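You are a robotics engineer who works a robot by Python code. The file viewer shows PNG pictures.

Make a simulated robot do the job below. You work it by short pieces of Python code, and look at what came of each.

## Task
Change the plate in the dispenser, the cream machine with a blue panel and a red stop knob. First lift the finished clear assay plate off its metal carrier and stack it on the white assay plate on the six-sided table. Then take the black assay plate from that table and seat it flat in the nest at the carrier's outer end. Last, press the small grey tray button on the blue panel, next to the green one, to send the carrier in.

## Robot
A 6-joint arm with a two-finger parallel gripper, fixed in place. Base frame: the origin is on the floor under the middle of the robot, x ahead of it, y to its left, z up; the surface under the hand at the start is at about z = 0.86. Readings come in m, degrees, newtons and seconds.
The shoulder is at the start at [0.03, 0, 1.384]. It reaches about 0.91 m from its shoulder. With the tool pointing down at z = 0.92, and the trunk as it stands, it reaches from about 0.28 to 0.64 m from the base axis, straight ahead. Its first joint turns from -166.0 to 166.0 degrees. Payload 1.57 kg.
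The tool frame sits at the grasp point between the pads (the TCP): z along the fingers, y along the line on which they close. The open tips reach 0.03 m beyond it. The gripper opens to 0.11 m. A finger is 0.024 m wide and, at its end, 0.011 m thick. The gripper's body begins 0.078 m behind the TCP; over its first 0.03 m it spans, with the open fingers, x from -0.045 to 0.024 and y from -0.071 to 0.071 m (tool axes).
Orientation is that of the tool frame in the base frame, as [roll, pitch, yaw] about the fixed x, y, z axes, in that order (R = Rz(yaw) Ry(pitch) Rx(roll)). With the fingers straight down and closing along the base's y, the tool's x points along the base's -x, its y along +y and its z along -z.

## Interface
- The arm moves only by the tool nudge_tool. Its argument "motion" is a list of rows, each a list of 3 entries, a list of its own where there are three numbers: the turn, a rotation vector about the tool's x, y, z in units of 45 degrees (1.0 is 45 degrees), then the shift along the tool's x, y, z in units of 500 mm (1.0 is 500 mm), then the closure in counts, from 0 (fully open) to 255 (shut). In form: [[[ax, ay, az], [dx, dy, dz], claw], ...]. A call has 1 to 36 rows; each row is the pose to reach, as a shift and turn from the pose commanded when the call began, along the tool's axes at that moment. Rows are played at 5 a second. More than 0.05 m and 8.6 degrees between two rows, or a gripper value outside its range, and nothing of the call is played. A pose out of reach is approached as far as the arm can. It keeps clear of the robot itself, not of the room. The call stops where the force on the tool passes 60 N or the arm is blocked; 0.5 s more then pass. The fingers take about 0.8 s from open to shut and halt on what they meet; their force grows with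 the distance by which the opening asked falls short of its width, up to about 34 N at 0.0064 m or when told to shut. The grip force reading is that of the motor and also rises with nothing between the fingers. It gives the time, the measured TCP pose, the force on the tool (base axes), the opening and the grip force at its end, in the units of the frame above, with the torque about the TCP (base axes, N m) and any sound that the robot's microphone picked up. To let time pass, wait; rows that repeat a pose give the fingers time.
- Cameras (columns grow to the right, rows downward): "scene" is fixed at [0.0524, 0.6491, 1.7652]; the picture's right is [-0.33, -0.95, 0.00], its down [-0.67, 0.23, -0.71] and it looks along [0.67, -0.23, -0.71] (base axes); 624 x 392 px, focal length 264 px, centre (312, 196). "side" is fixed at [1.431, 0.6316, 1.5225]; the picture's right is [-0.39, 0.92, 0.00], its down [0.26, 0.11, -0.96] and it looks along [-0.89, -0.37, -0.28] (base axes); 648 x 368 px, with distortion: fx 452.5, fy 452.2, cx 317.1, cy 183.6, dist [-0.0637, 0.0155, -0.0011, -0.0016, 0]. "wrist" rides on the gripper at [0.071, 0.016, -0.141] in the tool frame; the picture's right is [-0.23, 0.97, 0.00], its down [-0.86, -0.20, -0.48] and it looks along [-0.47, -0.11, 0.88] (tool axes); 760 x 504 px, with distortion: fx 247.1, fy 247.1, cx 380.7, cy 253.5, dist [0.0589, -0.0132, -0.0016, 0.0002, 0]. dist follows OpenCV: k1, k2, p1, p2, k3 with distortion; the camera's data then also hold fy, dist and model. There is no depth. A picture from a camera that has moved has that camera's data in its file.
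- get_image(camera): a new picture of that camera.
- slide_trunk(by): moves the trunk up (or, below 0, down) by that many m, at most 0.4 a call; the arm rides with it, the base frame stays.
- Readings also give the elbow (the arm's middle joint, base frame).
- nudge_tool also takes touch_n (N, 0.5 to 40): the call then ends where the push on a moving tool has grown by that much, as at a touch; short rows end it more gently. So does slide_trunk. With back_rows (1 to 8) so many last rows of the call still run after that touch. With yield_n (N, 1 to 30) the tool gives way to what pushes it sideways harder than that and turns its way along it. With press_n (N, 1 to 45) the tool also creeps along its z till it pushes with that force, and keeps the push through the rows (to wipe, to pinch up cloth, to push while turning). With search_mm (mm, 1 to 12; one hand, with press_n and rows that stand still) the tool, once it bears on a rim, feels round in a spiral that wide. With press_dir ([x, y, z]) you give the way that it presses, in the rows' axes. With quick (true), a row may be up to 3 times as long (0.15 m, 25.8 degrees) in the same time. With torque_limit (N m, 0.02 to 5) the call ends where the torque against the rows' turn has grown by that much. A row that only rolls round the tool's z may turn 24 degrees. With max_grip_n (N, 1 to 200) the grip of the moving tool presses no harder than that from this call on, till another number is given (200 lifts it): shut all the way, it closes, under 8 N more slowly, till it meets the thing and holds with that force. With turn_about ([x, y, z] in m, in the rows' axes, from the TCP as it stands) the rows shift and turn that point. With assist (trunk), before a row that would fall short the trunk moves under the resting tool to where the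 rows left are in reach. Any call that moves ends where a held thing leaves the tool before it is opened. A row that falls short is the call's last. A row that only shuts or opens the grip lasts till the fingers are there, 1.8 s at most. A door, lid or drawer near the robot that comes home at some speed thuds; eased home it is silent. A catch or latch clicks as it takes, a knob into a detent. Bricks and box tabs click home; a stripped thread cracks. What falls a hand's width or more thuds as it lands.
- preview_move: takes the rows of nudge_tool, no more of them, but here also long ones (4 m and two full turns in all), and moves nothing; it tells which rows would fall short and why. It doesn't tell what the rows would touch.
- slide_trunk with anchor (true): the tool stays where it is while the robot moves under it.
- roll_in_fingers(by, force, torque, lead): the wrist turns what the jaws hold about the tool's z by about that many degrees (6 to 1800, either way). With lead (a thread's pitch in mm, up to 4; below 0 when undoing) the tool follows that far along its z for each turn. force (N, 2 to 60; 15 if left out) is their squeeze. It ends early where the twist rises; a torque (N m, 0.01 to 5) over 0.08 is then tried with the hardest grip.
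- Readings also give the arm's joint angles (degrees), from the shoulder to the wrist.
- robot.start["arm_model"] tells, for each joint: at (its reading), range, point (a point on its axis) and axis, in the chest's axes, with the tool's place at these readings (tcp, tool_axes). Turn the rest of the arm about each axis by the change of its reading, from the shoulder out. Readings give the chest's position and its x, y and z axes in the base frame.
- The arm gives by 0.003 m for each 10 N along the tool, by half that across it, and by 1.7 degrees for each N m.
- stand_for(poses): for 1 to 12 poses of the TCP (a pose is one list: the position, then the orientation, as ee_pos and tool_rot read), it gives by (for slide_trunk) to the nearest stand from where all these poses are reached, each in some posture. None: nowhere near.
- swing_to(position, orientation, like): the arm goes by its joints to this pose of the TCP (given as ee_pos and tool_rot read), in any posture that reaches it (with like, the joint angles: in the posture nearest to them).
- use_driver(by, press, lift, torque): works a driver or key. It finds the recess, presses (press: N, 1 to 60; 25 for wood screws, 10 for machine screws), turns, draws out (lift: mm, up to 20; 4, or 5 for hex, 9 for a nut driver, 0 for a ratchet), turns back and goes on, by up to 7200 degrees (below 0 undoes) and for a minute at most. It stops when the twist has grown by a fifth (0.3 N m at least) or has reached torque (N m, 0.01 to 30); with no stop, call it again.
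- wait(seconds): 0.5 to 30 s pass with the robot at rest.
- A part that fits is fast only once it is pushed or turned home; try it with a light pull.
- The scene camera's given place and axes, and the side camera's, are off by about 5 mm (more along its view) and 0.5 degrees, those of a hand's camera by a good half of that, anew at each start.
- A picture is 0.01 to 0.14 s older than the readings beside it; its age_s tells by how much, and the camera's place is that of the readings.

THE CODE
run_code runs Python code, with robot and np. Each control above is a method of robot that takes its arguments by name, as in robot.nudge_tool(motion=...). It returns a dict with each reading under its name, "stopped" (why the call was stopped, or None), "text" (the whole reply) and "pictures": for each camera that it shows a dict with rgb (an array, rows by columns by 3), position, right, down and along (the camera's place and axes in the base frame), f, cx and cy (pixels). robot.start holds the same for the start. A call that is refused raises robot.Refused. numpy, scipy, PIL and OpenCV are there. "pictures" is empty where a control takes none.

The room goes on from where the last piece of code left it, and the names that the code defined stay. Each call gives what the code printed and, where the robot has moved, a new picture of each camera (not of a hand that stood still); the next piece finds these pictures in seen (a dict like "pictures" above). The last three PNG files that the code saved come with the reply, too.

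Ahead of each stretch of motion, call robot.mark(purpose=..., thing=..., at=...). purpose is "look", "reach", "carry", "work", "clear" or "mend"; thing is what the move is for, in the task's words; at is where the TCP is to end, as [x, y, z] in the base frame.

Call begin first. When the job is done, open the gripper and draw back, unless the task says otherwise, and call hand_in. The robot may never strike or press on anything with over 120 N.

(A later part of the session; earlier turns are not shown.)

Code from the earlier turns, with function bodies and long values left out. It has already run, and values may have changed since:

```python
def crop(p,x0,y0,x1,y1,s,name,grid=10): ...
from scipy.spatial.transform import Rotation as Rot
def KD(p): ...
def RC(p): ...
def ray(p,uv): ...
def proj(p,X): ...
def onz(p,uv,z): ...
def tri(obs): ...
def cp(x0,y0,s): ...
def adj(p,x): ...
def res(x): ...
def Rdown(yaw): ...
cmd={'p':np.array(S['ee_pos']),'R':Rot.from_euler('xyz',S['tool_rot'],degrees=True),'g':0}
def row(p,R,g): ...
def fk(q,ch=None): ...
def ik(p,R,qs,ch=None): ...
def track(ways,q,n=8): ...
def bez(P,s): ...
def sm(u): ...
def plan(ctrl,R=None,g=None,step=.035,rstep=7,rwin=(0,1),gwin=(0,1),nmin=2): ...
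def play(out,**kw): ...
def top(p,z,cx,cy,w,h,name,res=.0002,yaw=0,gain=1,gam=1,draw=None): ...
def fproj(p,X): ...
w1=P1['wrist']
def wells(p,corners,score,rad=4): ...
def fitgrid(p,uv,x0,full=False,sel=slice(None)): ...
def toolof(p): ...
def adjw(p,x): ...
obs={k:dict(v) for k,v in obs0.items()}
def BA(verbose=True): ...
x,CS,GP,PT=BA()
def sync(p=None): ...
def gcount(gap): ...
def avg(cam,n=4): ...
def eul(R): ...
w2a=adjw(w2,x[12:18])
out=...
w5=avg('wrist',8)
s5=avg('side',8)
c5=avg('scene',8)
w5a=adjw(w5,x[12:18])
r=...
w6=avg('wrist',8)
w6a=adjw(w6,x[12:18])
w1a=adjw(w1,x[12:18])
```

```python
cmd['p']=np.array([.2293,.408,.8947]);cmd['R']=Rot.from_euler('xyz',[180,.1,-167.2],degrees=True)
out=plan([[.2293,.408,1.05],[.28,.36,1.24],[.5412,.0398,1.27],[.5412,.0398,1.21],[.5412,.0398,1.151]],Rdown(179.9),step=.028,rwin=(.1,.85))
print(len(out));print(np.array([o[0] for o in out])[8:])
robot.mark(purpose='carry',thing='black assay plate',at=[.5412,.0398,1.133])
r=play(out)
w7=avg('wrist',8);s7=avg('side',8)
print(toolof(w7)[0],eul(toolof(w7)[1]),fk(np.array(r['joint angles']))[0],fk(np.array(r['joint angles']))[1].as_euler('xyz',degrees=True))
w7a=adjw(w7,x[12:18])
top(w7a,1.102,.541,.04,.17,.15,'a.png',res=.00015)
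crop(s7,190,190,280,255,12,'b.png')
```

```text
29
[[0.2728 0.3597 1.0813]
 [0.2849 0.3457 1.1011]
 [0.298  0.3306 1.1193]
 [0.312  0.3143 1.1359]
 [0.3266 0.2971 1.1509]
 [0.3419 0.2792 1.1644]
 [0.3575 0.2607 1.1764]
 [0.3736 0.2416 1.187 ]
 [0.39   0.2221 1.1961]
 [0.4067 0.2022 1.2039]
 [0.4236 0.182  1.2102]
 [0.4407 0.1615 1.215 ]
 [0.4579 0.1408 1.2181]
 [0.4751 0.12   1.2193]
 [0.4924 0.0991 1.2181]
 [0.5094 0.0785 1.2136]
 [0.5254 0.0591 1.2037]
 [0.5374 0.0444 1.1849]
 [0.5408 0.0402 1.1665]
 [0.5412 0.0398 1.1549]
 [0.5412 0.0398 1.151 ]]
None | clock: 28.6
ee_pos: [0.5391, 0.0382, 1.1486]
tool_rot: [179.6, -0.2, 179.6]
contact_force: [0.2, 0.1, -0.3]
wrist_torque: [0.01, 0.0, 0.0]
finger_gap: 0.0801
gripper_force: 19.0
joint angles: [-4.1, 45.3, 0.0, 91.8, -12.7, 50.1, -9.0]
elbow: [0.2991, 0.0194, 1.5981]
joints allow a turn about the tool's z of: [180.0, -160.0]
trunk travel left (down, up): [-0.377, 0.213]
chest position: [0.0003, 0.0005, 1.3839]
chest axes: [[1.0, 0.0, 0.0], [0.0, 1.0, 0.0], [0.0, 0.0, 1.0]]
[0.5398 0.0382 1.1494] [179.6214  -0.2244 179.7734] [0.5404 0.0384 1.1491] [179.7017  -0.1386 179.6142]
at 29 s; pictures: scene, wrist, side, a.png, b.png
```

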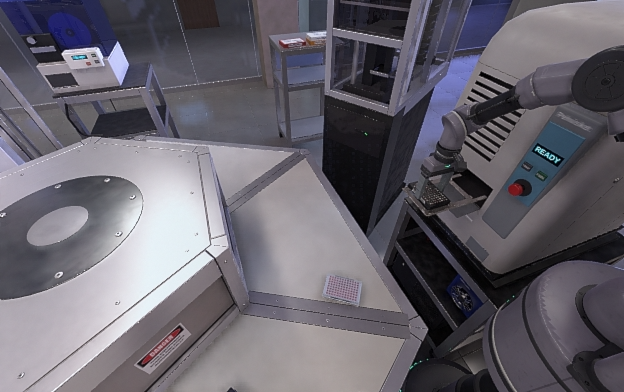

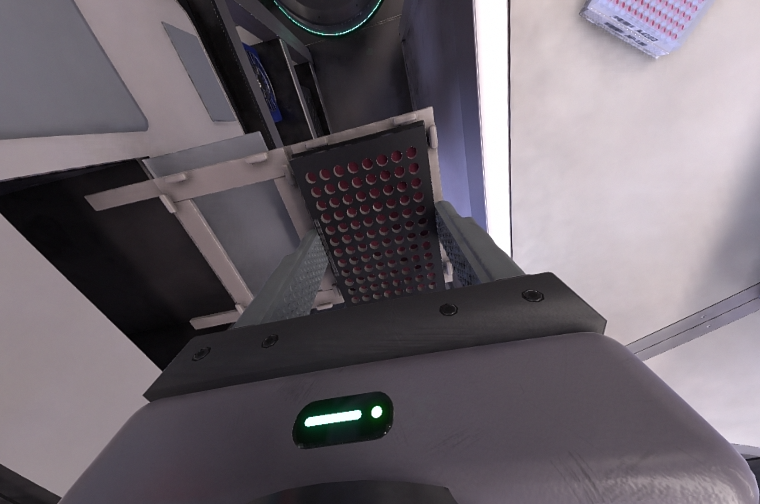

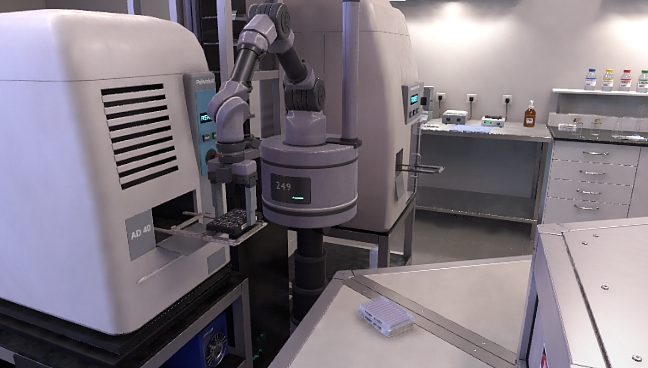

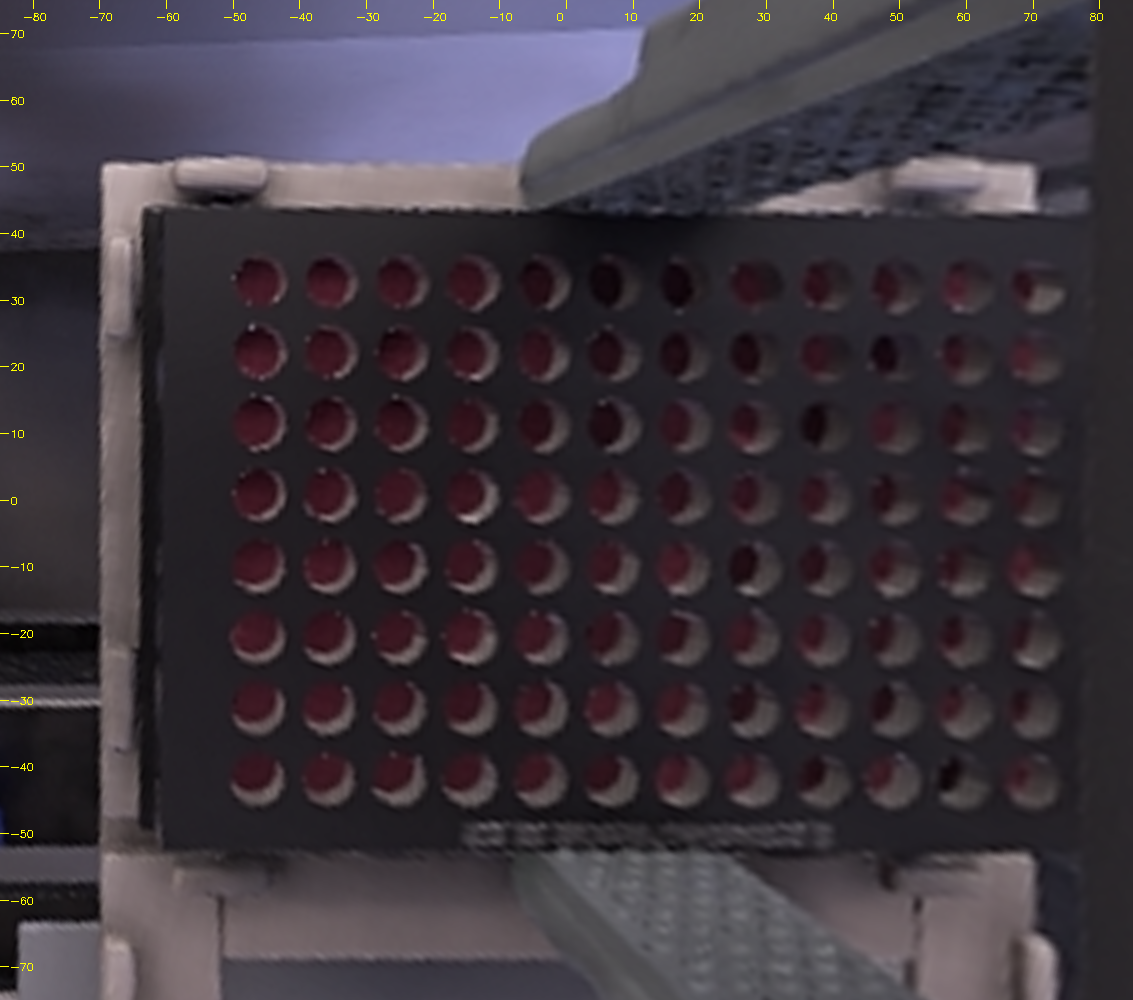

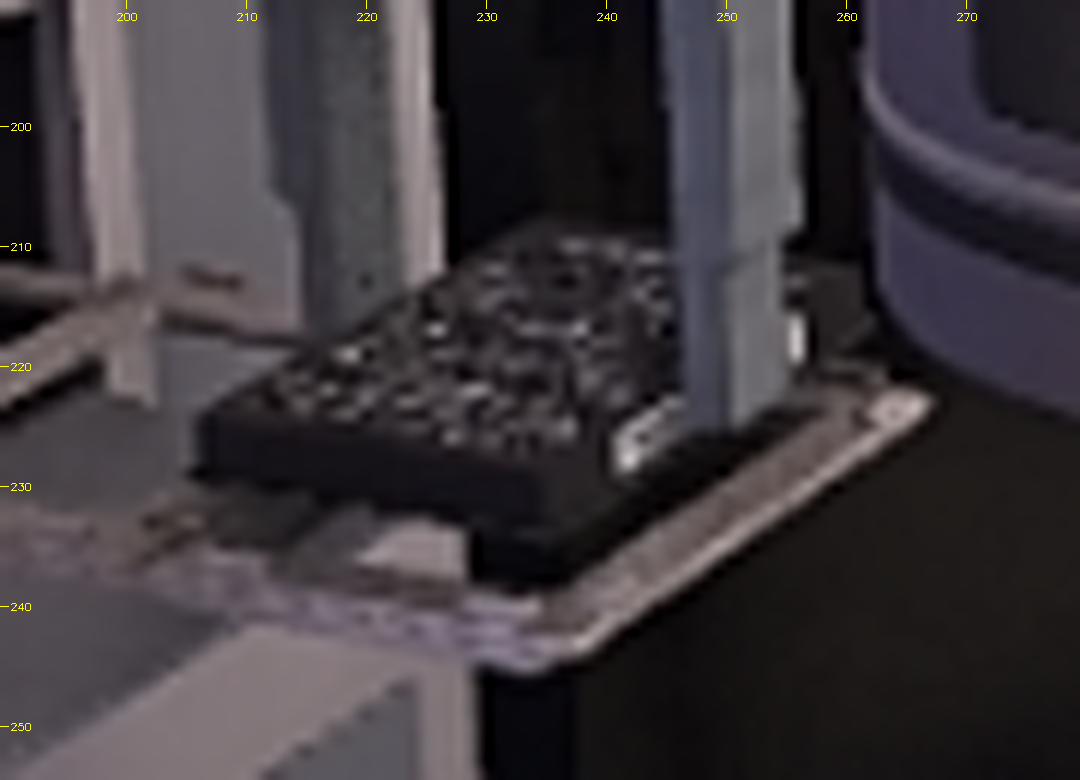

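```python
sync(w7)
cam=w7a['position'];print(cam)
pc=np.array([.541+.01215,.04-.00495,1.102]);pc=cam+(pc-cam)/1.176
off=cmd['R'].inv().apply(pc-cmd['p'])+[0,0,.0144];print(pc,off)
Rn=Rot.from_euler('xyz',[179.95,.2,180.07],degrees=True)
pn=np.array([.5415,.0419,1.108])-Rn.apply(off);print(pn)
r=play(plan([[pn[0],pn[1],pn[2]+.004],pn],Rn,step=.004))
w8=avg('wrist',8)
print(toolof(w8)[0],eul(toolof(w8)[1]),fk(np.array(r['joint angles']))[0],fk(np.array(r['joint angles']))[1].as_euler('xyz',degrees=True))
w8a=adjw(w8,x[12:18]);print(w8a['position'])
top(w8a,1.102,.541,.04,.17,.15,'a.png',res=.00015,gam=.8)
```

```text
sync by [-0.0014 -0.0016 -0.0016] [ 0.3792  0.2234 -0.1273]
[0.4695 0.0562 1.2895]
[0.5406 0.0382 1.1301] [-0.0009 -0.0001  0.0338]
[0.5405 0.0419 1.1418]
None | clock: 29.7
ee_pos: [0.5408, 0.0419, 1.1419]
tool_rot: [-179.7, 0.0, -179.8]
contact_force: [0.7, 0.0, -0.4]
wrist_torque: [-0.05, -0.02, 0.0]
finger_gap: 0.0801
gripper_force: 19.4
joint angles: [-4.8, 46.1, 0.0, 91.9, -13.3, 48.8, -7.7]
elbow: [0.3018, 0.0232, 1.5941]
joints allow a turn about the tool's z of: [180.0, -160.0]
trunk travel left (down, up): [-0.377, 0.213]
chest position: [0.0004, 0.0007, 1.3839]
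chest axes: [[1.0, 0.0, 0.0], [0.0, 1.0, -0.0001], [0.0, 0.0001, 1.0]]
[0.5413 0.0417 1.1418] [-179.8238    0.0559 -179.8838] [0.5406 0.0419 1.1416] [-179.6589    0.1107 -179.8925]
[0.4702 0.0607 1.2814]
at 30 s; pictures: scene, wrist, side, a.png
```

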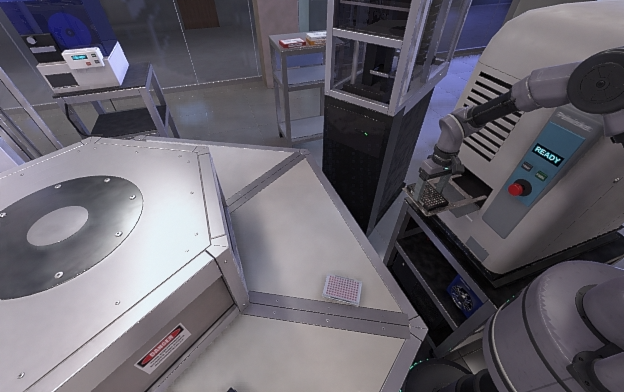

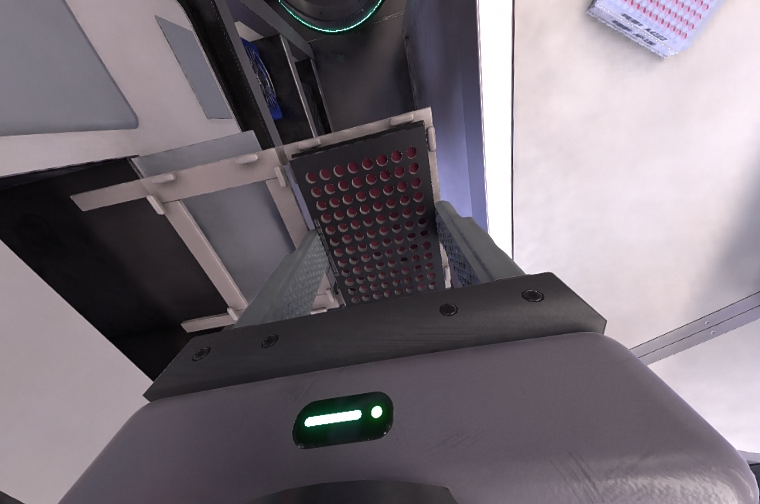

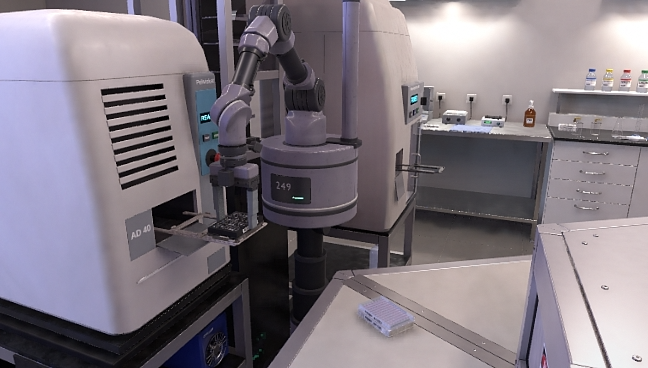

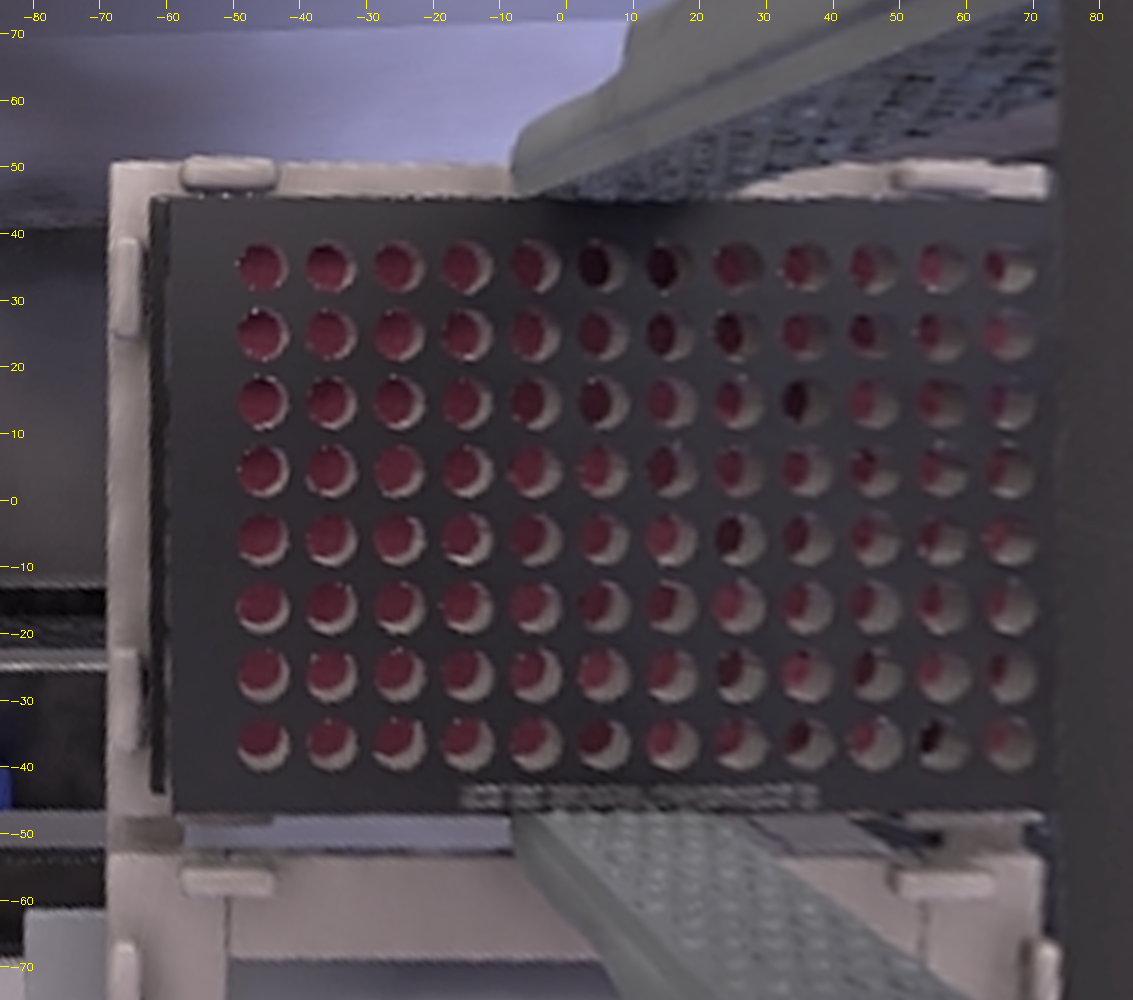

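```python
Rn2=Rot.from_euler('z',-.15,degrees=True)*cmd['R']
out=[(cmd['p']+[.0003,0,-dz],Rn2,255) for dz in (.002,.004,.0055,.007,.0085,.010,.0115,.013,.0145,.016)]
r=play(out,touch_n=4)
w9=avg('wrist',8);s9=avg('side',8)
print(toolof(w9)[0],eul(toolof(w9)[1]),fk(np.array(r['joint angles']))[0],fk(np.array(r['joint angles']))[1].as_euler('xyz',degrees=True))
w9a=adjw(w9,x[12:18]);print(w9a['position'])
top(w9a,1.102,.541,.04,.17,.15,'a.png',res=.00015,gam=.8)
crop(s9,190,190,280,255,12,'b.png')
```

```text
stopped in row 6: the force on the tool changed by as much as was asked; the commanded pose now lies on the row's line, as far along as the tool got | clock: 31.4
ee_pos: [0.5411, 0.041, 1.1354]
tool_rot: [179.9, 0.2, 179.9]
contact_force: [-0.7, 0.8, 0.7]
wrist_torque: [0.09, -0.09, -0.03]
finger_gap: 0.0801
gripper_force: 18.7
joint angles: [-4.6, 47.0, 0.0, 91.8, -12.5, 47.8, -7.8]
elbow: [0.3062, 0.0245, 1.5932]
joints allow a turn about the tool's z of: [180.0, -160.0]
trunk travel left (down, up): [-0.377, 0.213]
chest position: [0.0002, 0.0005, 1.3839]
chest axes: [[1.0, 0.0, 0.0001], [0.0, 1.0, 0.0], [-0.0001, 0.0, 1.0]]
stopped in row 6: the force on the tool changed by as much as was asked; the commanded pose now lies on the row's line, as far along as the tool got
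[0.5421 0.042  1.1351] [179.8525   0.1566 179.9778] [0.5412 0.0416 1.1339] [179.9952   0.1263 179.9109]
[0.4708 0.0604 1.2746]
at 31 s; pictures: scene, wrist, side, a.png, b.png
```

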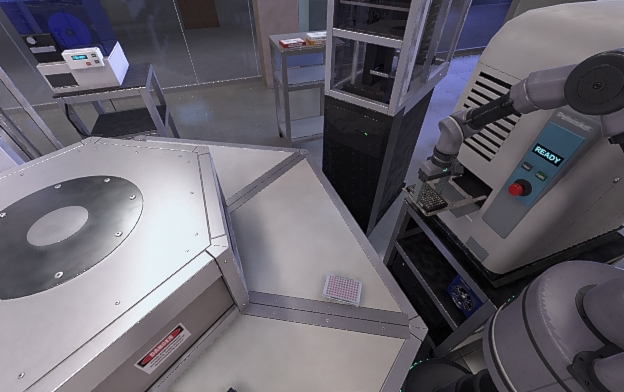

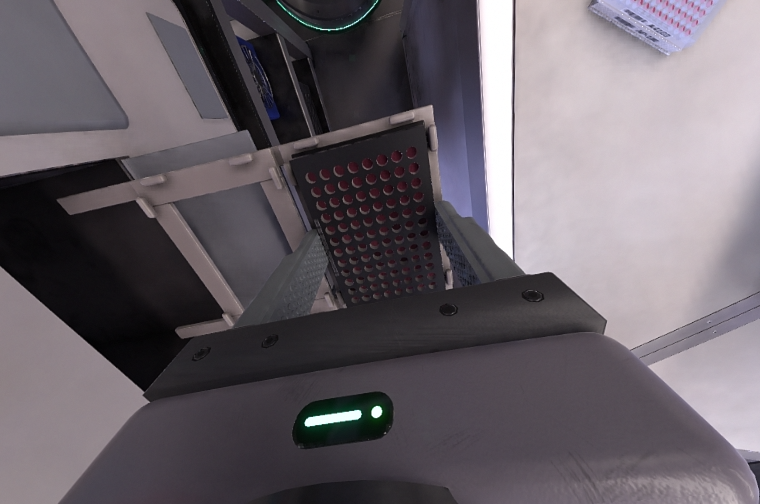

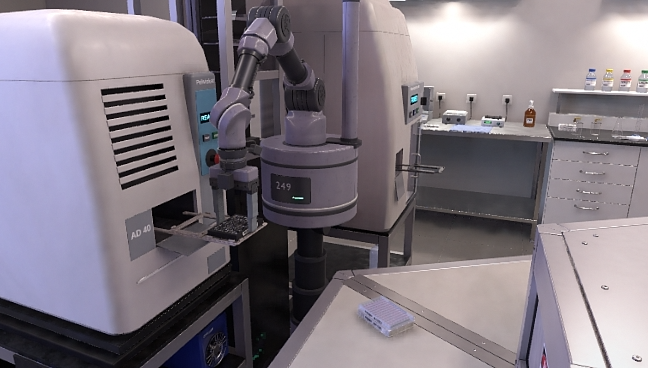

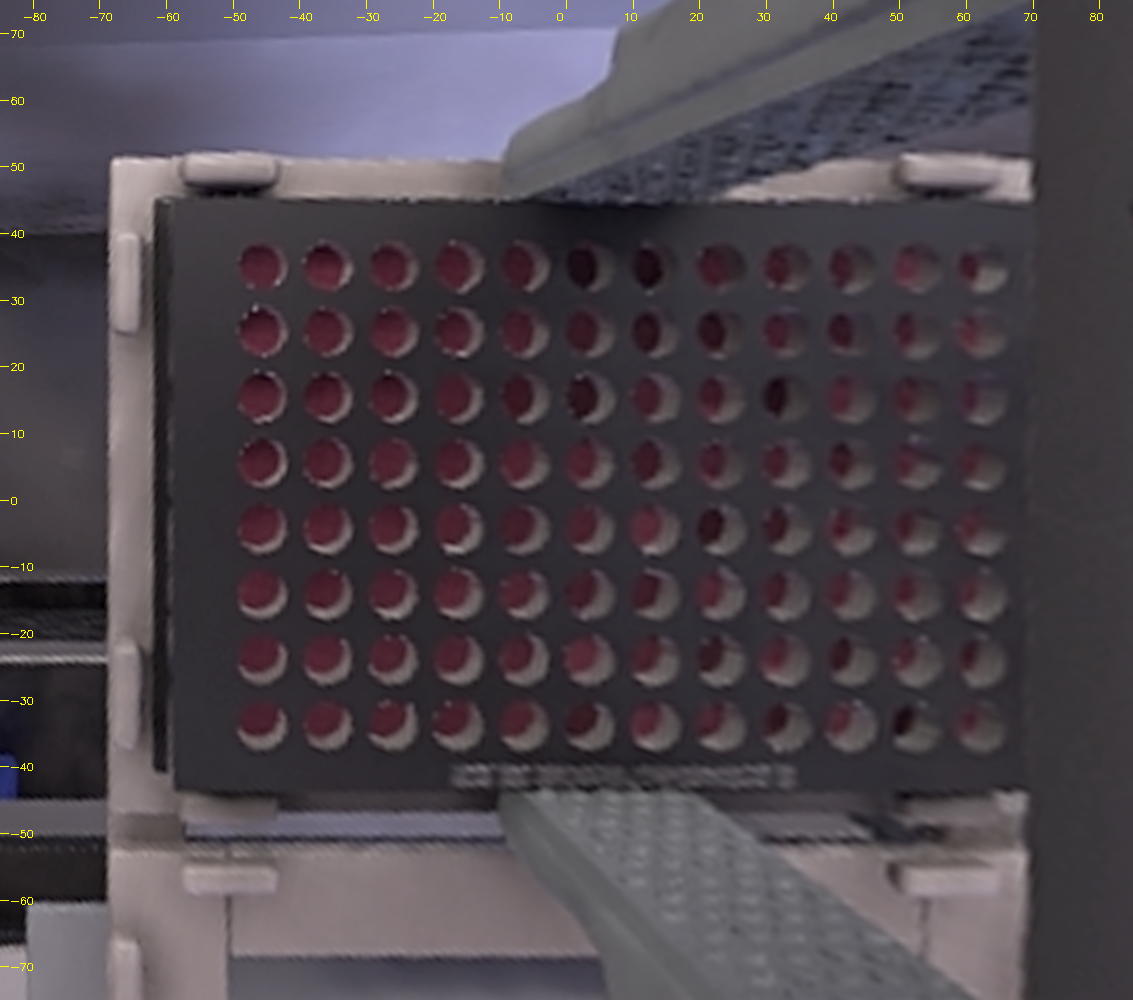

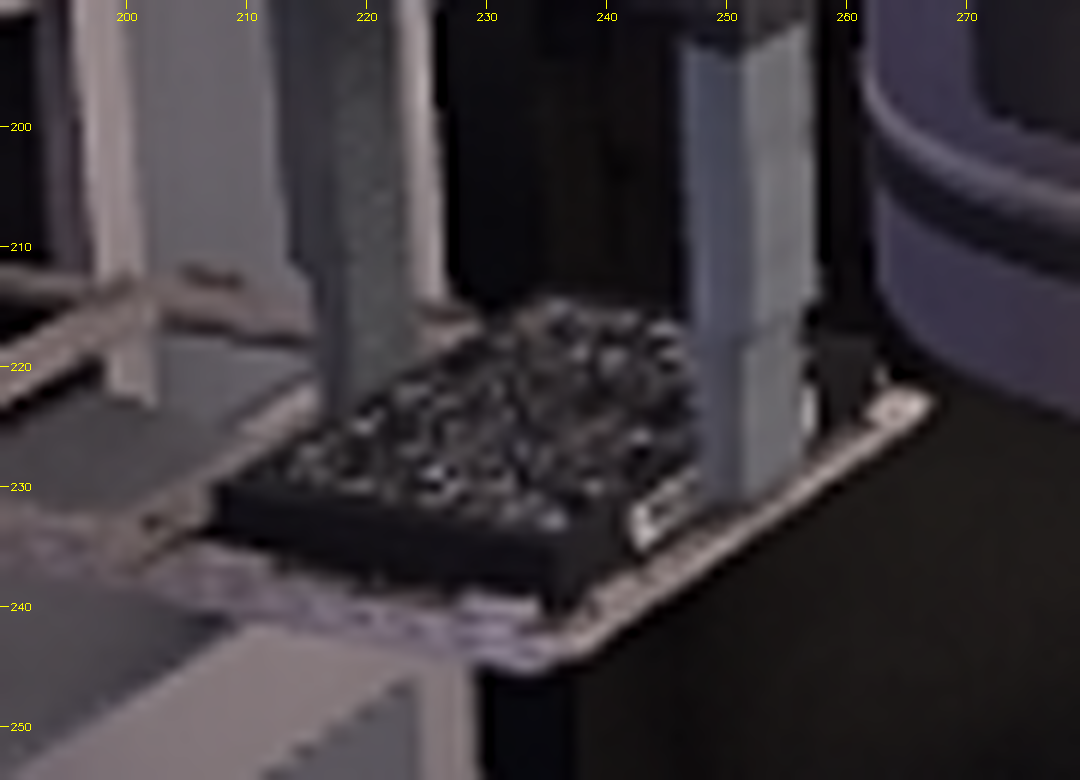

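```python
cmd['p']=np.array([.5415,.0415,1.1348]);cmd['R']=Rot.from_euler('xyz',[179.9,.16,179.93],degrees=True)
qn=np.array(r['joint angles'])
BT=PT['tray'].copy();print(BT,PT['run'],PT['knob'],[PT[k] for k in ('d1','d3','p1','p2')])
for yaw in (180,225,270):
  for tilt in (55,70,90):
    print('yaw',yaw,'tilt',tilt)
    Rb=Rot.from_euler('x',-tilt,degrees=True)*Rdown(yaw)
    z=Rb.apply([0,0,1]);pb=BT-z*.03
    track([([.5415,.0415,1.22],cmd['R']),(pb+[0,.04,0],Rb),(pb,Rb)],qn)
    print(robot.preview_move(motion=[row([.5415,.0415,1.22],cmd['R'],255),row(pb+[0,.04,0],Rb,255),row(pb-[0,.01,0],Rb,255),row(pb+[0,.15,0.03],Rb,255)])['text'])
```

```text
[ 0.4054 -0.1294  1.296 ] [ 0.3615 -0.1294  1.2959] [ 0.3832 -0.1032  1.2339] [array([ 0.421 , -0.1353,  1.3651]), array([ 0.3453, -0.1347,  1.3382]), array([ 0.4267, -0.1391,  1.1905]), array([ 0.3386, -0.139 ,  1.1906])]
yaw 180 tilt 55
[0.5415 0.0415 1.22  ] [ -5.  38.   0.  90. -16.  60. -12.] 0.0 elbow [0.27 0.02 1.63] wrist [0.54 0.04 1.46]
[ 0.4054 -0.0648  1.3132] [-20.  25.   0. 118. -79.  87.  28.] 0.0 elbow [0.2  0.06 1.68] wrist [0.41 0.13 1.45]
[ 0.4054 -0.1048  1.3132] [-14.  23.   0. 120. -82.  83.  28.] 0.0 elbow [0.19 0.04 1.69] wrist [0.41 0.09 1.45]
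every row is in reach
yaw 180 tilt 70
[0.5415 0.0415 1.22  ] [ -5.  38.   0.  90. -16.  60. -12.] 0.0 elbow [0.27 0.02 1.63] wrist [0.54 0.04 1.46]
[ 0.4054 -0.0612  1.3063] [-24.  34.   0. 116. -91. 101.  32.] 0.0 elbow [0.23 0.09 1.65] wrist [0.41 0.17 1.39]
[ 0.4054 -0.1012  1.3063] [-19.  33.   0. 120. -94.  97.  34.] 0.0 elbow [0.24 0.07 1.65] wrist [0.41 0.13 1.39]
every row is in reach
yaw 180 tilt 90
[0.5415 0.0415 1.22  ] [ -5.  38.   0.  90. -16.  60. -12.] 0.0 elbow [0.27 0.02 1.63] wrist [0.54 0.04 1.46]
[ 0.4054 -0.0594  1.296 ] [ -26.   48.    0.  113. -107.  121.   31.] 0.0 elbow [0.28 0.12 1.58] wrist [0.41 0.18 1.3 ]
[ 0.4054 -0.0994  1.296 ] [ -21.   47.    0.  116. -110.  118.   35.] 0.0 elbow [0.29 0.1  1.59] wrist [0.41 0.14 1.3 ]
every row is in reach
yaw 225 tilt 55
[0.5415 0.0415 1.22  ] [ -5.  38.   0.  90. -16.  60. -12.] 0.0 elbow [0.27 0.02 1.63] wrist [0.54 0.04 1.46]
[ 0.4054 -0.0648  1.3132] [-20.  25.   0. 118. -79.  87. -17.] 0.0 elbow [0.2  0.06 1.68] wrist [0.41 0.13 1.45]
[ 0.4054 -0.1048  1.3132] [-14.  23.   0. 120. -82.  83. -17.] 0.0 elbow [0.19 0.04 1.69] wrist [0.41 0.09 1.45]
every row is in reach
yaw 225 tilt 70
[0.5415 0.0415 1.22  ] [ -5.  38.   0.  90. -16.  60. -12.] 0.0 elbow [0.27 0.02 1.63] wrist [0.54 0.04 1.46]
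[ 0.4054 -0.0612  1.3063] [-24.  34.   0. 116. -91. 101. -13.] 0.0 elbow [0.23 0.09 1.65] wrist [0.41 0.17 1.39]
[ 0.4054 -0.1012  1.3063] [-19.  33.   0. 120. -94.  97. -11.] 0.0 elbow [0.24 0.07 1.65] wrist [0.41 0.13 1.39]
every row is in reach
yaw 225 tilt 90
[0.5415 0.0415 1.22  ] [ -5.  38.   0.  90. -16.  60. -12.] 0.0 elbow [0.27 0.02 1.63] wrist [0.54 0.04 1.46]
[ 0.4054 -0.0594  1.296 ] [ -26.   48.    0.  113. -107.  121.  -14.] 0.0 elbow [0.28 0.12 1.58] wrist [0.41 0.18 1.3 ]
[ 0.4054 -0.0994  1.296 ] [ -21.   47.    0.  116. -110.  118.  -10.] 0.0 elbow [0.29 0.1  1.59] wrist [0.41 0.14 1.3 ]
every row is in reach
yaw 270 tilt 55
[0.5415 0.0415 1.22  ] [ -5.  38.   0.  90. -16.  60. -12.] 0.0 elbow [0.27 0.02 1.63] wrist [0.54 0.04 1.46]
[ 0.4054 -0.0648  1.3132] [-20.  25.   0. 118. -79.  87. -62.] 0.0 elbow [0.2  0.06 1.68] wrist [0.41 0.13 1.45]
[ 0.4054 -0.1048  1.3132] [-14.  23.   0. 120. -82.  83. -62.] 0.0 elbow [0.19 0.04 1.69] wrist [0.41 0.09 1.45]
every row is in reach
yaw 270 tilt 70
[0.5415 0.0415 1.22  ] [ -5.  38.   0.  90. -16.  60. -12.] 0.0 elbow [0.27 0.02 1.63] wrist [0.54 0.04 1.46]
[ 0.4054 -0.0612  1.3063] [-24.  34.   0. 116. -91. 101. -58.] 0.0 elbow [0.23 0.09 1.65] wrist [0.41 0.17 1.39]
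[ 0.4054 -0.1012  1.3063] [-19.  33.   0. 120. -94.  97. -56.] 0.0 elbow [0.24 0.07 1.65] wrist [0.41 0.13 1.39]
every row is in reach
yaw 270 tilt 90
[0.5415 0.0415 1.22  ] [ -5.  38.   0.  90. -16.  60. -12.] 0.0 elbow [0.27 0.02 1.63] wrist [0.54 0.04 1.46]
[ 0.4054 -0.0594  1.296 ] [ -26.   48.    0.  113. -107.  121.  -59.] 0.0 elbow [0.28 0.12 1.58] wrist [0.41 0.18 1.3 ]
[ 0.4054 -0.0994  1.296 ] [ -21.   47.    0.  116. -110.  118.  -55.] 0.0 elbow [0.29 0.1  1.59] wrist [0.41 0.14 1.3 ]
every row is in reach
at 31 s; pictures: scene, wrist, side
```

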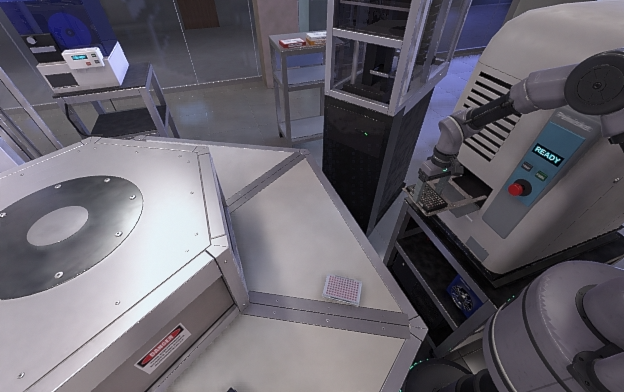

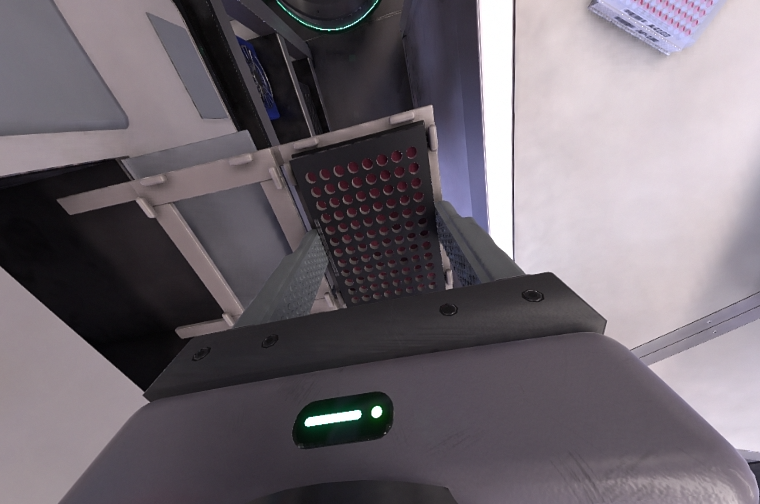

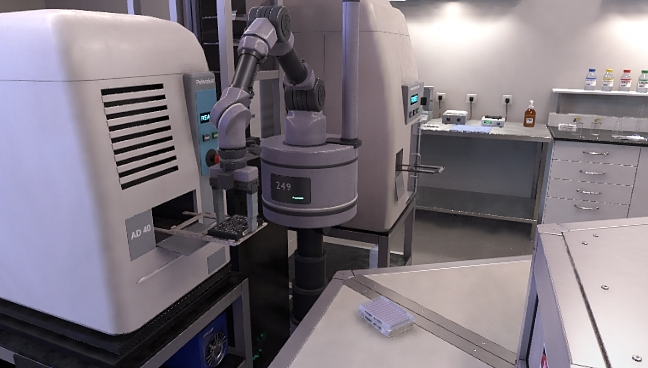

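```python
robot.mark(purpose='clear',thing='black assay plate',at=[.5415,.0415,1.1348])
r=play([(cmd['p'],cmd['R'],gcount(.098))])
assert r['finger_gap']>.094
w10=avg('wrist',6)
Rb=Rot.from_euler('x',-72,degrees=True)*Rdown(180)
tipoff=np.array([0,-.005,.03])
pb=BT-Rb.apply(tipoff);print(pb,Rb.apply(tipoff))
robot.mark(purpose='reach',thing='grey tray button',at=[float(v) for v in pb])
out=plan([[.5415,.0415,1.21],[.5415,.0415,1.27],[pb[0],.04,pb[2]],pb+[0,.035,0]],Rb,255,step=.028,rwin=(.15,.98),gwin=(.25,.75))
print(np.array([np.r_[o[0],o[0]+o[1].apply([0,0,.03]),o[2]] for o in out]))
r=play(out)
w11=avg('wrist',6);s11=avg('side',8);c11=avg('scene',8)
print(toolof(w11)[0],eul(toolof(w11)[1]),fk(np.array(r['joint angles']))[0])
crop(w11,270,130,490,330,5,'a.png')
crop(s11,190,190,280,255,12,'b.png')
top(adjw(w10,x[12:18]),1.102,.541,.04,.17,.15,'c.png',res=.00015,gam=.8)
```

```text
None | clock: 32.0
ee_pos: [0.5411, 0.041, 1.1354]
tool_rot: [179.9, 0.2, 179.9]
contact_force: [0.2, 0.1, 0.1]
mean force: [-0.07, -0.37, 0.2]
wrist_torque: [-0.01, -0.03, 0.0]
finger_gap: 0.0974
gripper_force: 0.0
joint angles: [-4.6, 47.0, 0.0, 91.9, -12.5, 47.7, -7.8]
elbow: [0.3062, 0.0245, 1.5932]
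joints allow a turn about the tool's z of: [180.0, -160.0]
trunk travel left (down, up): [-0.377, 0.213]
chest position: [0.0003, 0.0005, 1.3839]
chest axes: [[1.0, 0.0, 0.0], [0.0, 1.0, 0.0], [0.0, 0.0, 1.0]]
[ 0.4054 -0.0993  1.3005] [-0.     -0.0301 -0.0045]
[[  0.5415   0.0415   1.1379   0.5416   0.0416   1.1079  27.8182]
 [  0.5415   0.0415   1.1455   0.5416   0.0416   1.1155  27.8182]
 [  0.5413   0.0415   1.1574   0.5413   0.0415   1.1274  27.8182]
 [  0.5404   0.0415   1.1729   0.5404   0.0415   1.1429  27.8182]
 [  0.5383   0.0413   1.1883   0.5384   0.0412   1.1583  27.8182]
 [  0.5346   0.041    1.2034   0.5347   0.0399   1.1734  27.8182]
 [  0.529    0.0404   1.2179   0.529    0.0375   1.188   32.183 ]
 [  0.5213   0.0393   1.2313   0.5214   0.0341   1.2018  49.1012]
 [  0.5119   0.0375   1.2435   0.5119   0.0296   1.2146  75.6727]
 [  0.501    0.035    1.2543   0.501    0.024    1.2264 108.5849]
 [  0.4891   0.0316   1.2638   0.4892   0.0175   1.2373 144.5256]
 [  0.4767   0.0272   1.2719   0.4767   0.01     1.2473 180.1823]
 [  0.464    0.0216   1.2789   0.464    0.0016   1.2566 212.2428]
 [  0.4514   0.0147   1.2848   0.4515  -0.0079   1.265  237.3947]
 [  0.4394   0.0061   1.2898   0.4394  -0.0184   1.2726 252.3255]
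 [  0.4284  -0.0041   1.2938   0.4284  -0.0302   1.279  255.    ]
 [  0.4191  -0.0161   1.2968   0.4191  -0.0434   1.2843 255.    ]
 [  0.4119  -0.0297   1.2988   0.4119  -0.0577   1.2881 255.    ]
 [  0.4074  -0.0445   1.3      0.4074  -0.0729   1.2904 255.    ]
 [  0.4057  -0.0554   1.3004   0.4057  -0.084    1.2911 255.    ]
 [  0.4054  -0.0621   1.3005   0.4054  -0.0906   1.2912 255.    ]
 [  0.4054  -0.0643   1.3005   0.4054  -0.0928   1.2912 255.    ]]
None | clock: 36.9
ee_pos: [0.4042, -0.0633, 1.3005]
tool_rot: [-107.7, 0.2, -180.0]
contact_force: [-0.3, 0.3, -0.2]
wrist_torque: [0.0, 0.0, 0.0]
finger_gap: 0.0016
gripper_force: 0.0
joint angles: [-24.3, 36.3, 0.0, 116.4, -92.6, 102.2, 33.6]
elbow: [0.2438, 0.0961, 1.6396]
joints allow a turn about the tool's z of: [130.0, -200.0]
trunk travel left (down, up): [-0.377, 0.213]
chest position: [0.0004, 0.0005, 1.3839]
chest axes: [[1.0, 0.0, 0.0], [0.0, 1.0, 0.0], [0.0, 0.0, 1.0]]
[ 0.4046 -0.0636  1.2997] [-107.8087    0.2105 -179.9637] [ 0.405  -0.0622  1.3003]
at 37 s; pictures: scene, wrist, side, a.png, b.png, c.png
```

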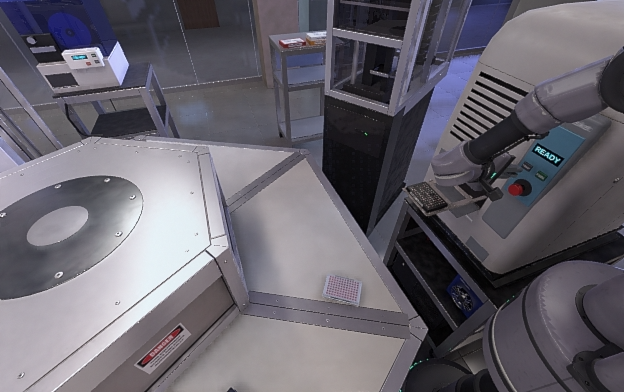

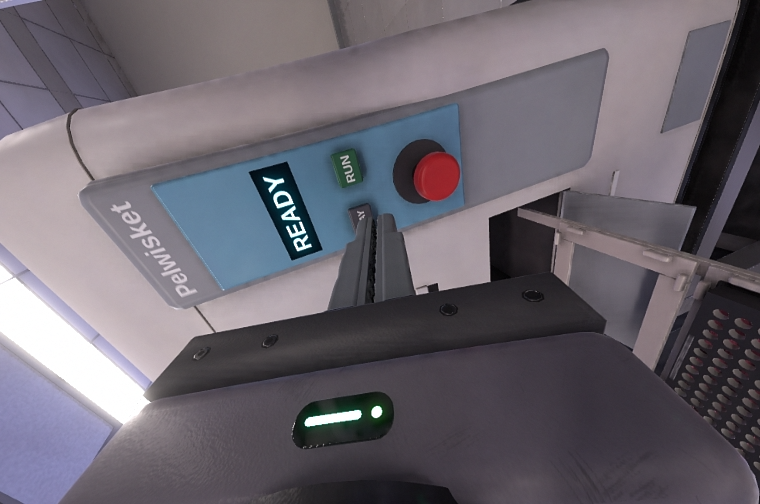

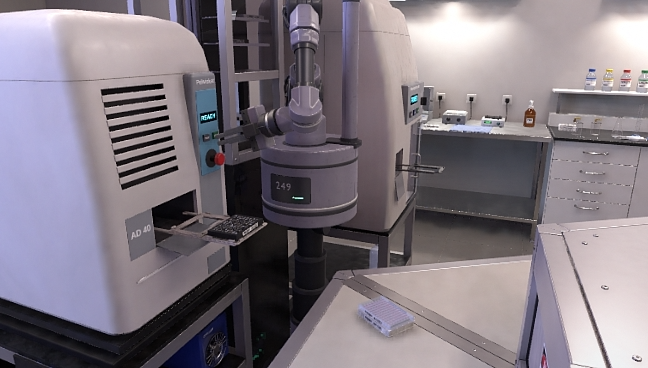

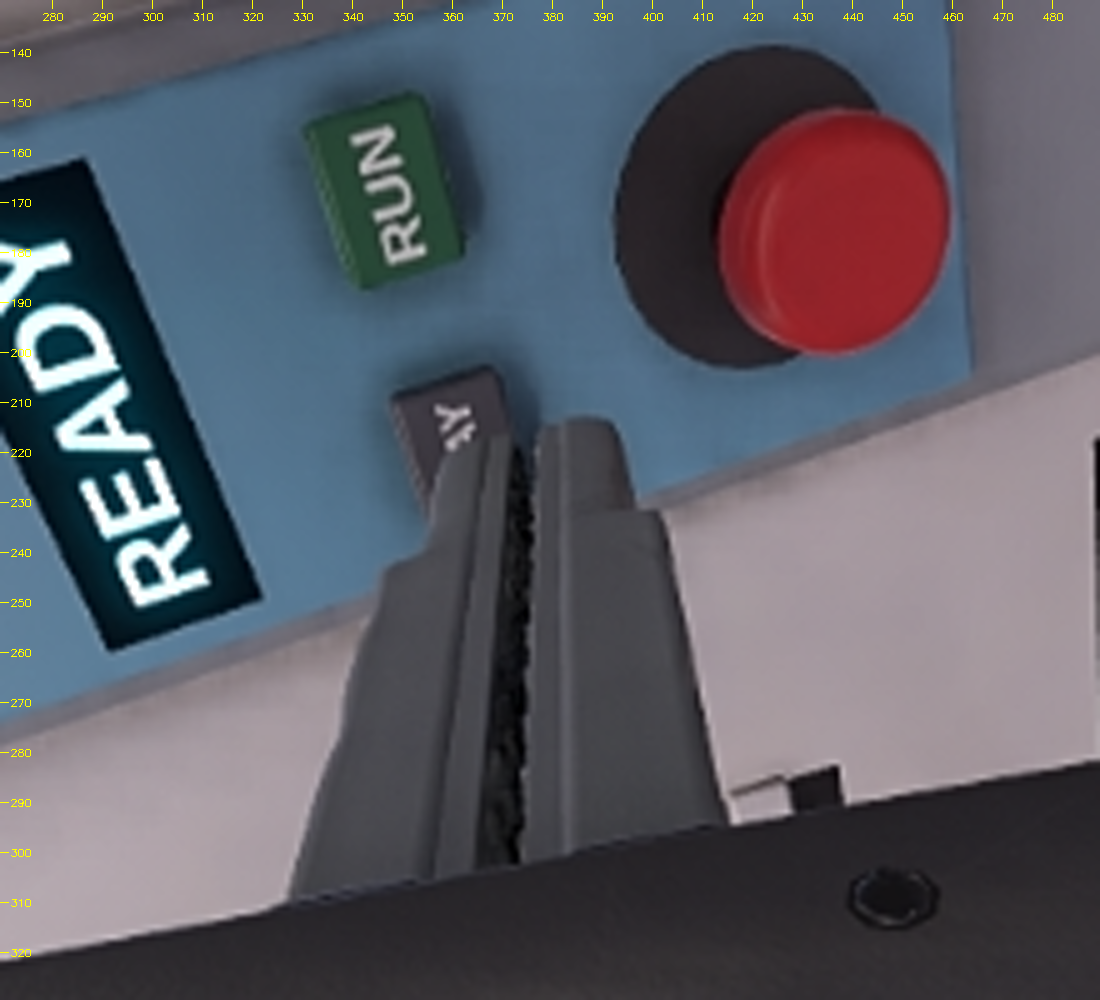

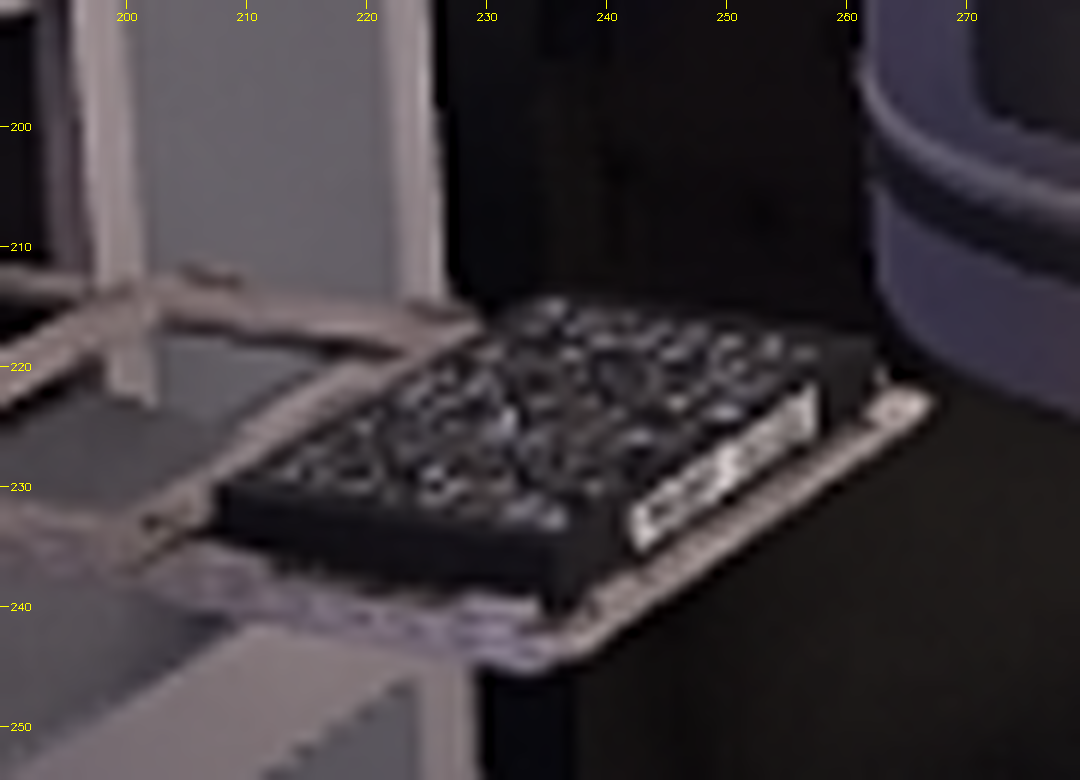

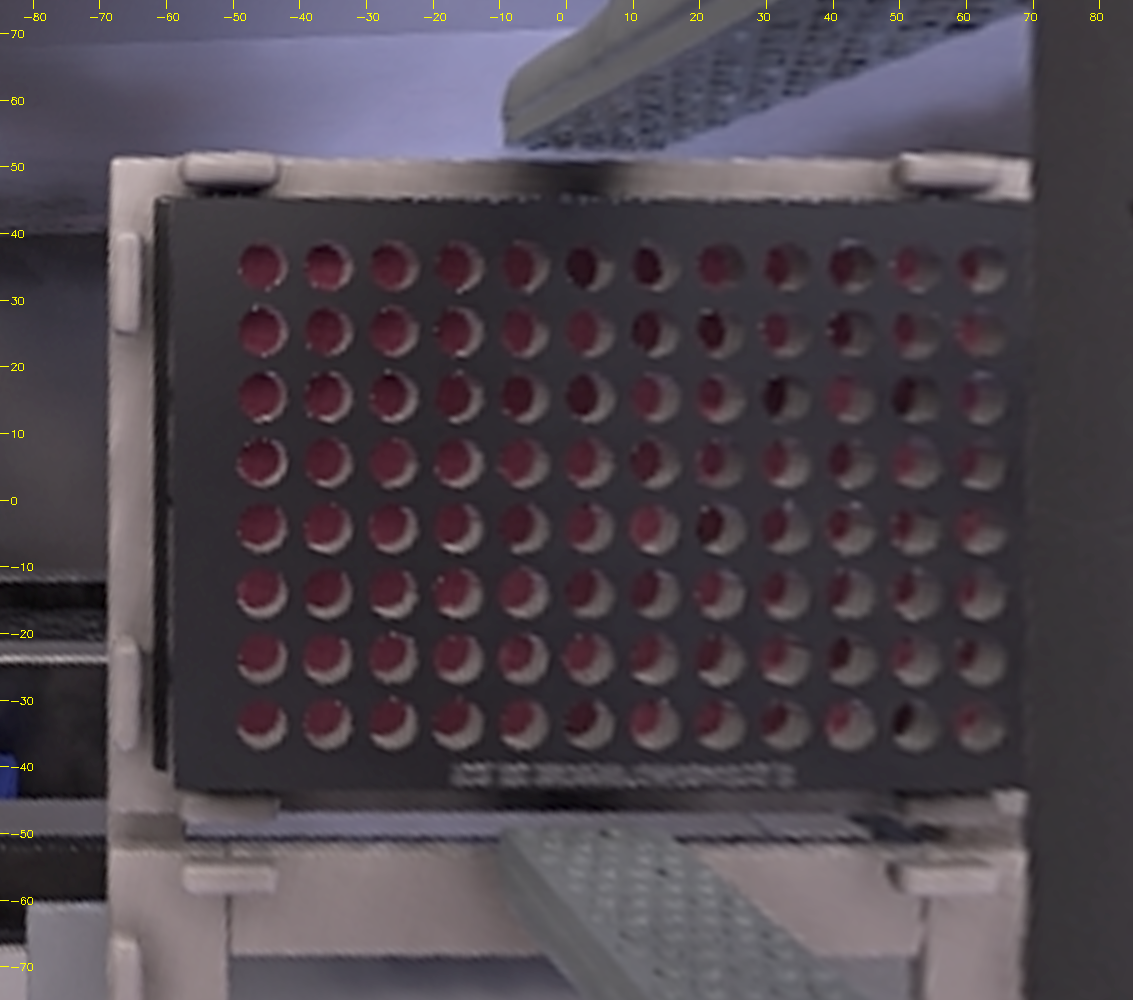

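```python
w11a=adjw(w11,x[12:18]);a=cp(270,130,5)
def ony(p,uv,y):
    o,d=ray(p,uv);return o+d*(y-o[1])/d[1]
for n,u in (('run',a(390,192)),('d3',a(86,158)),('d4',a(264,598)),('d1',a(108,652)),('p1',a(972,372))):
    print(n,PT[n],ony(w11a,u,PT[n][1]),tri([(w11a,u)]+[(CS[k],uv) for k,uv in obs[n].items()]))
print([ony(w11a,a(*u),-.1294) for u in [(313,122),(422,90),(467,256),(365,291),(398,397),(494,368)]])
crop(s11,190,110,260,175,14,'a.png')
print(fproj(CS['side'],toolof(w11)[0]+toolof(w11)[1]@tipoff),fproj(CS['side'],BT))
```

```text
run [ 0.3615 -0.1294  1.2959] [ 0.3618 -0.1294  1.2941] (array([ 0.3614, -0.1297,  1.2952]), [1.2, 0.6, 0.7, 0.4])
d3 [ 0.3453 -0.1347  1.3382] [ 0.346  -0.1347  1.3356] (array([ 0.3455, -0.1356,  1.3374]), [1.9, 0.8, 1.2, 0.2])
d4 [ 0.4213 -0.1351  1.3381] [ 0.4219 -0.1351  1.3358] (array([ 0.4215, -0.1355,  1.3372]), [1.5, 0.7, 0.8, 0.5])
d1 [ 0.421  -0.1353  1.3651] [ 0.4219 -0.1353  1.3639] (array([ 0.4211, -0.1352,  1.3645]), [1.0, 0.7, 0.6, 0.7])
p1 [ 0.4267 -0.1391  1.1905] [ 0.4286 -0.1391  1.1887] (array([ 0.4272, -0.1386,  1.1903]), [1.4, 0.4, 1.2, 0.9])
[array([ 0.3492, -0.1294,  1.3023]), array([ 0.3492, -0.1294,  1.2849]), array([ 0.3745, -0.1294,  1.2848]), array([ 0.3749, -0.1294,  1.3025]), array([ 0.3931, -0.1294,  1.3026]), array([ 0.3935, -0.1294,  1.2854])]
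[217.4984 138.4248] [206.579  137.3893]
at 37 s; pictures: a.png
```

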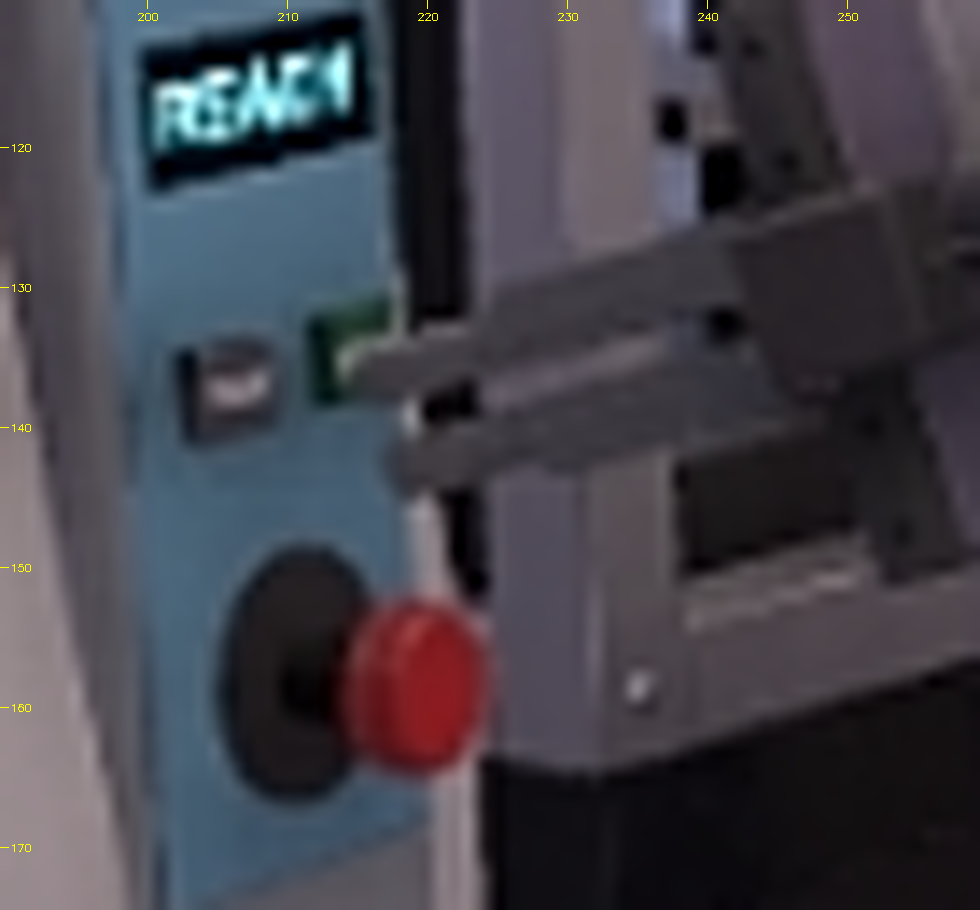

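```python
sync(w11)
pb=np.array([.4063,-.0981,1.2952])
robot.mark(purpose='work',thing='grey tray button',at=[.4063,-.102,1.2952])
p0=cmd['p'].copy()
out=[(np.array([p0[0]+(pb[0]-p0[0])*f,pb[1]+d,p0[2]+(pb[2]-p0[2])*f]),cmd['R'],255) for f,d in [(.3,.029),(.6,.022),(.9,.015),(1,.009),(1,.005),(1,.002),(1,0),(1,-.0015),(1,-.003),(1,-.0045),(1,-.006),(1,-.0075),(1,-.009),(1,-.0105),(1,-.012),(1,-.004),(1,.012),(1,.024)]]
r=play(out,touch_n=7,back_rows=3)
```

```text
sync by [-0.0008  0.0007 -0.0008] [-0.1912 -0.2106  0.0359]
None | clock: 41.1
ee_pos: [0.4051, -0.0651, 1.296]
tool_rot: [-107.7, 0.2, -179.9]
contact_force: [0.3, -0.4, 1.2]
wrist_torque: [0.02, -0.01, 0.03]
finger_gap: 0.0
gripper_force: 26.5
joint angles: [-23.9, 36.9, 0.0, 116.2, -92.7, 101.7, 34.2]
elbow: [0.2444, 0.0964, 1.6383]
joints allow a turn about the tool's z of: [130.0, -200.0]
a touch in row 13; it went on from row 16
trunk travel left (down, up): [-0.377, 0.213]
chest position: [0.0001, 0.0005, 1.3839]
chest axes: [[1.0, 0.0, 0.0001], [0.0, 1.0, 0.0], [-0.0001, 0.0, 1.0]]
heard: click
at 41 s; pictures: scene, wrist, side
```

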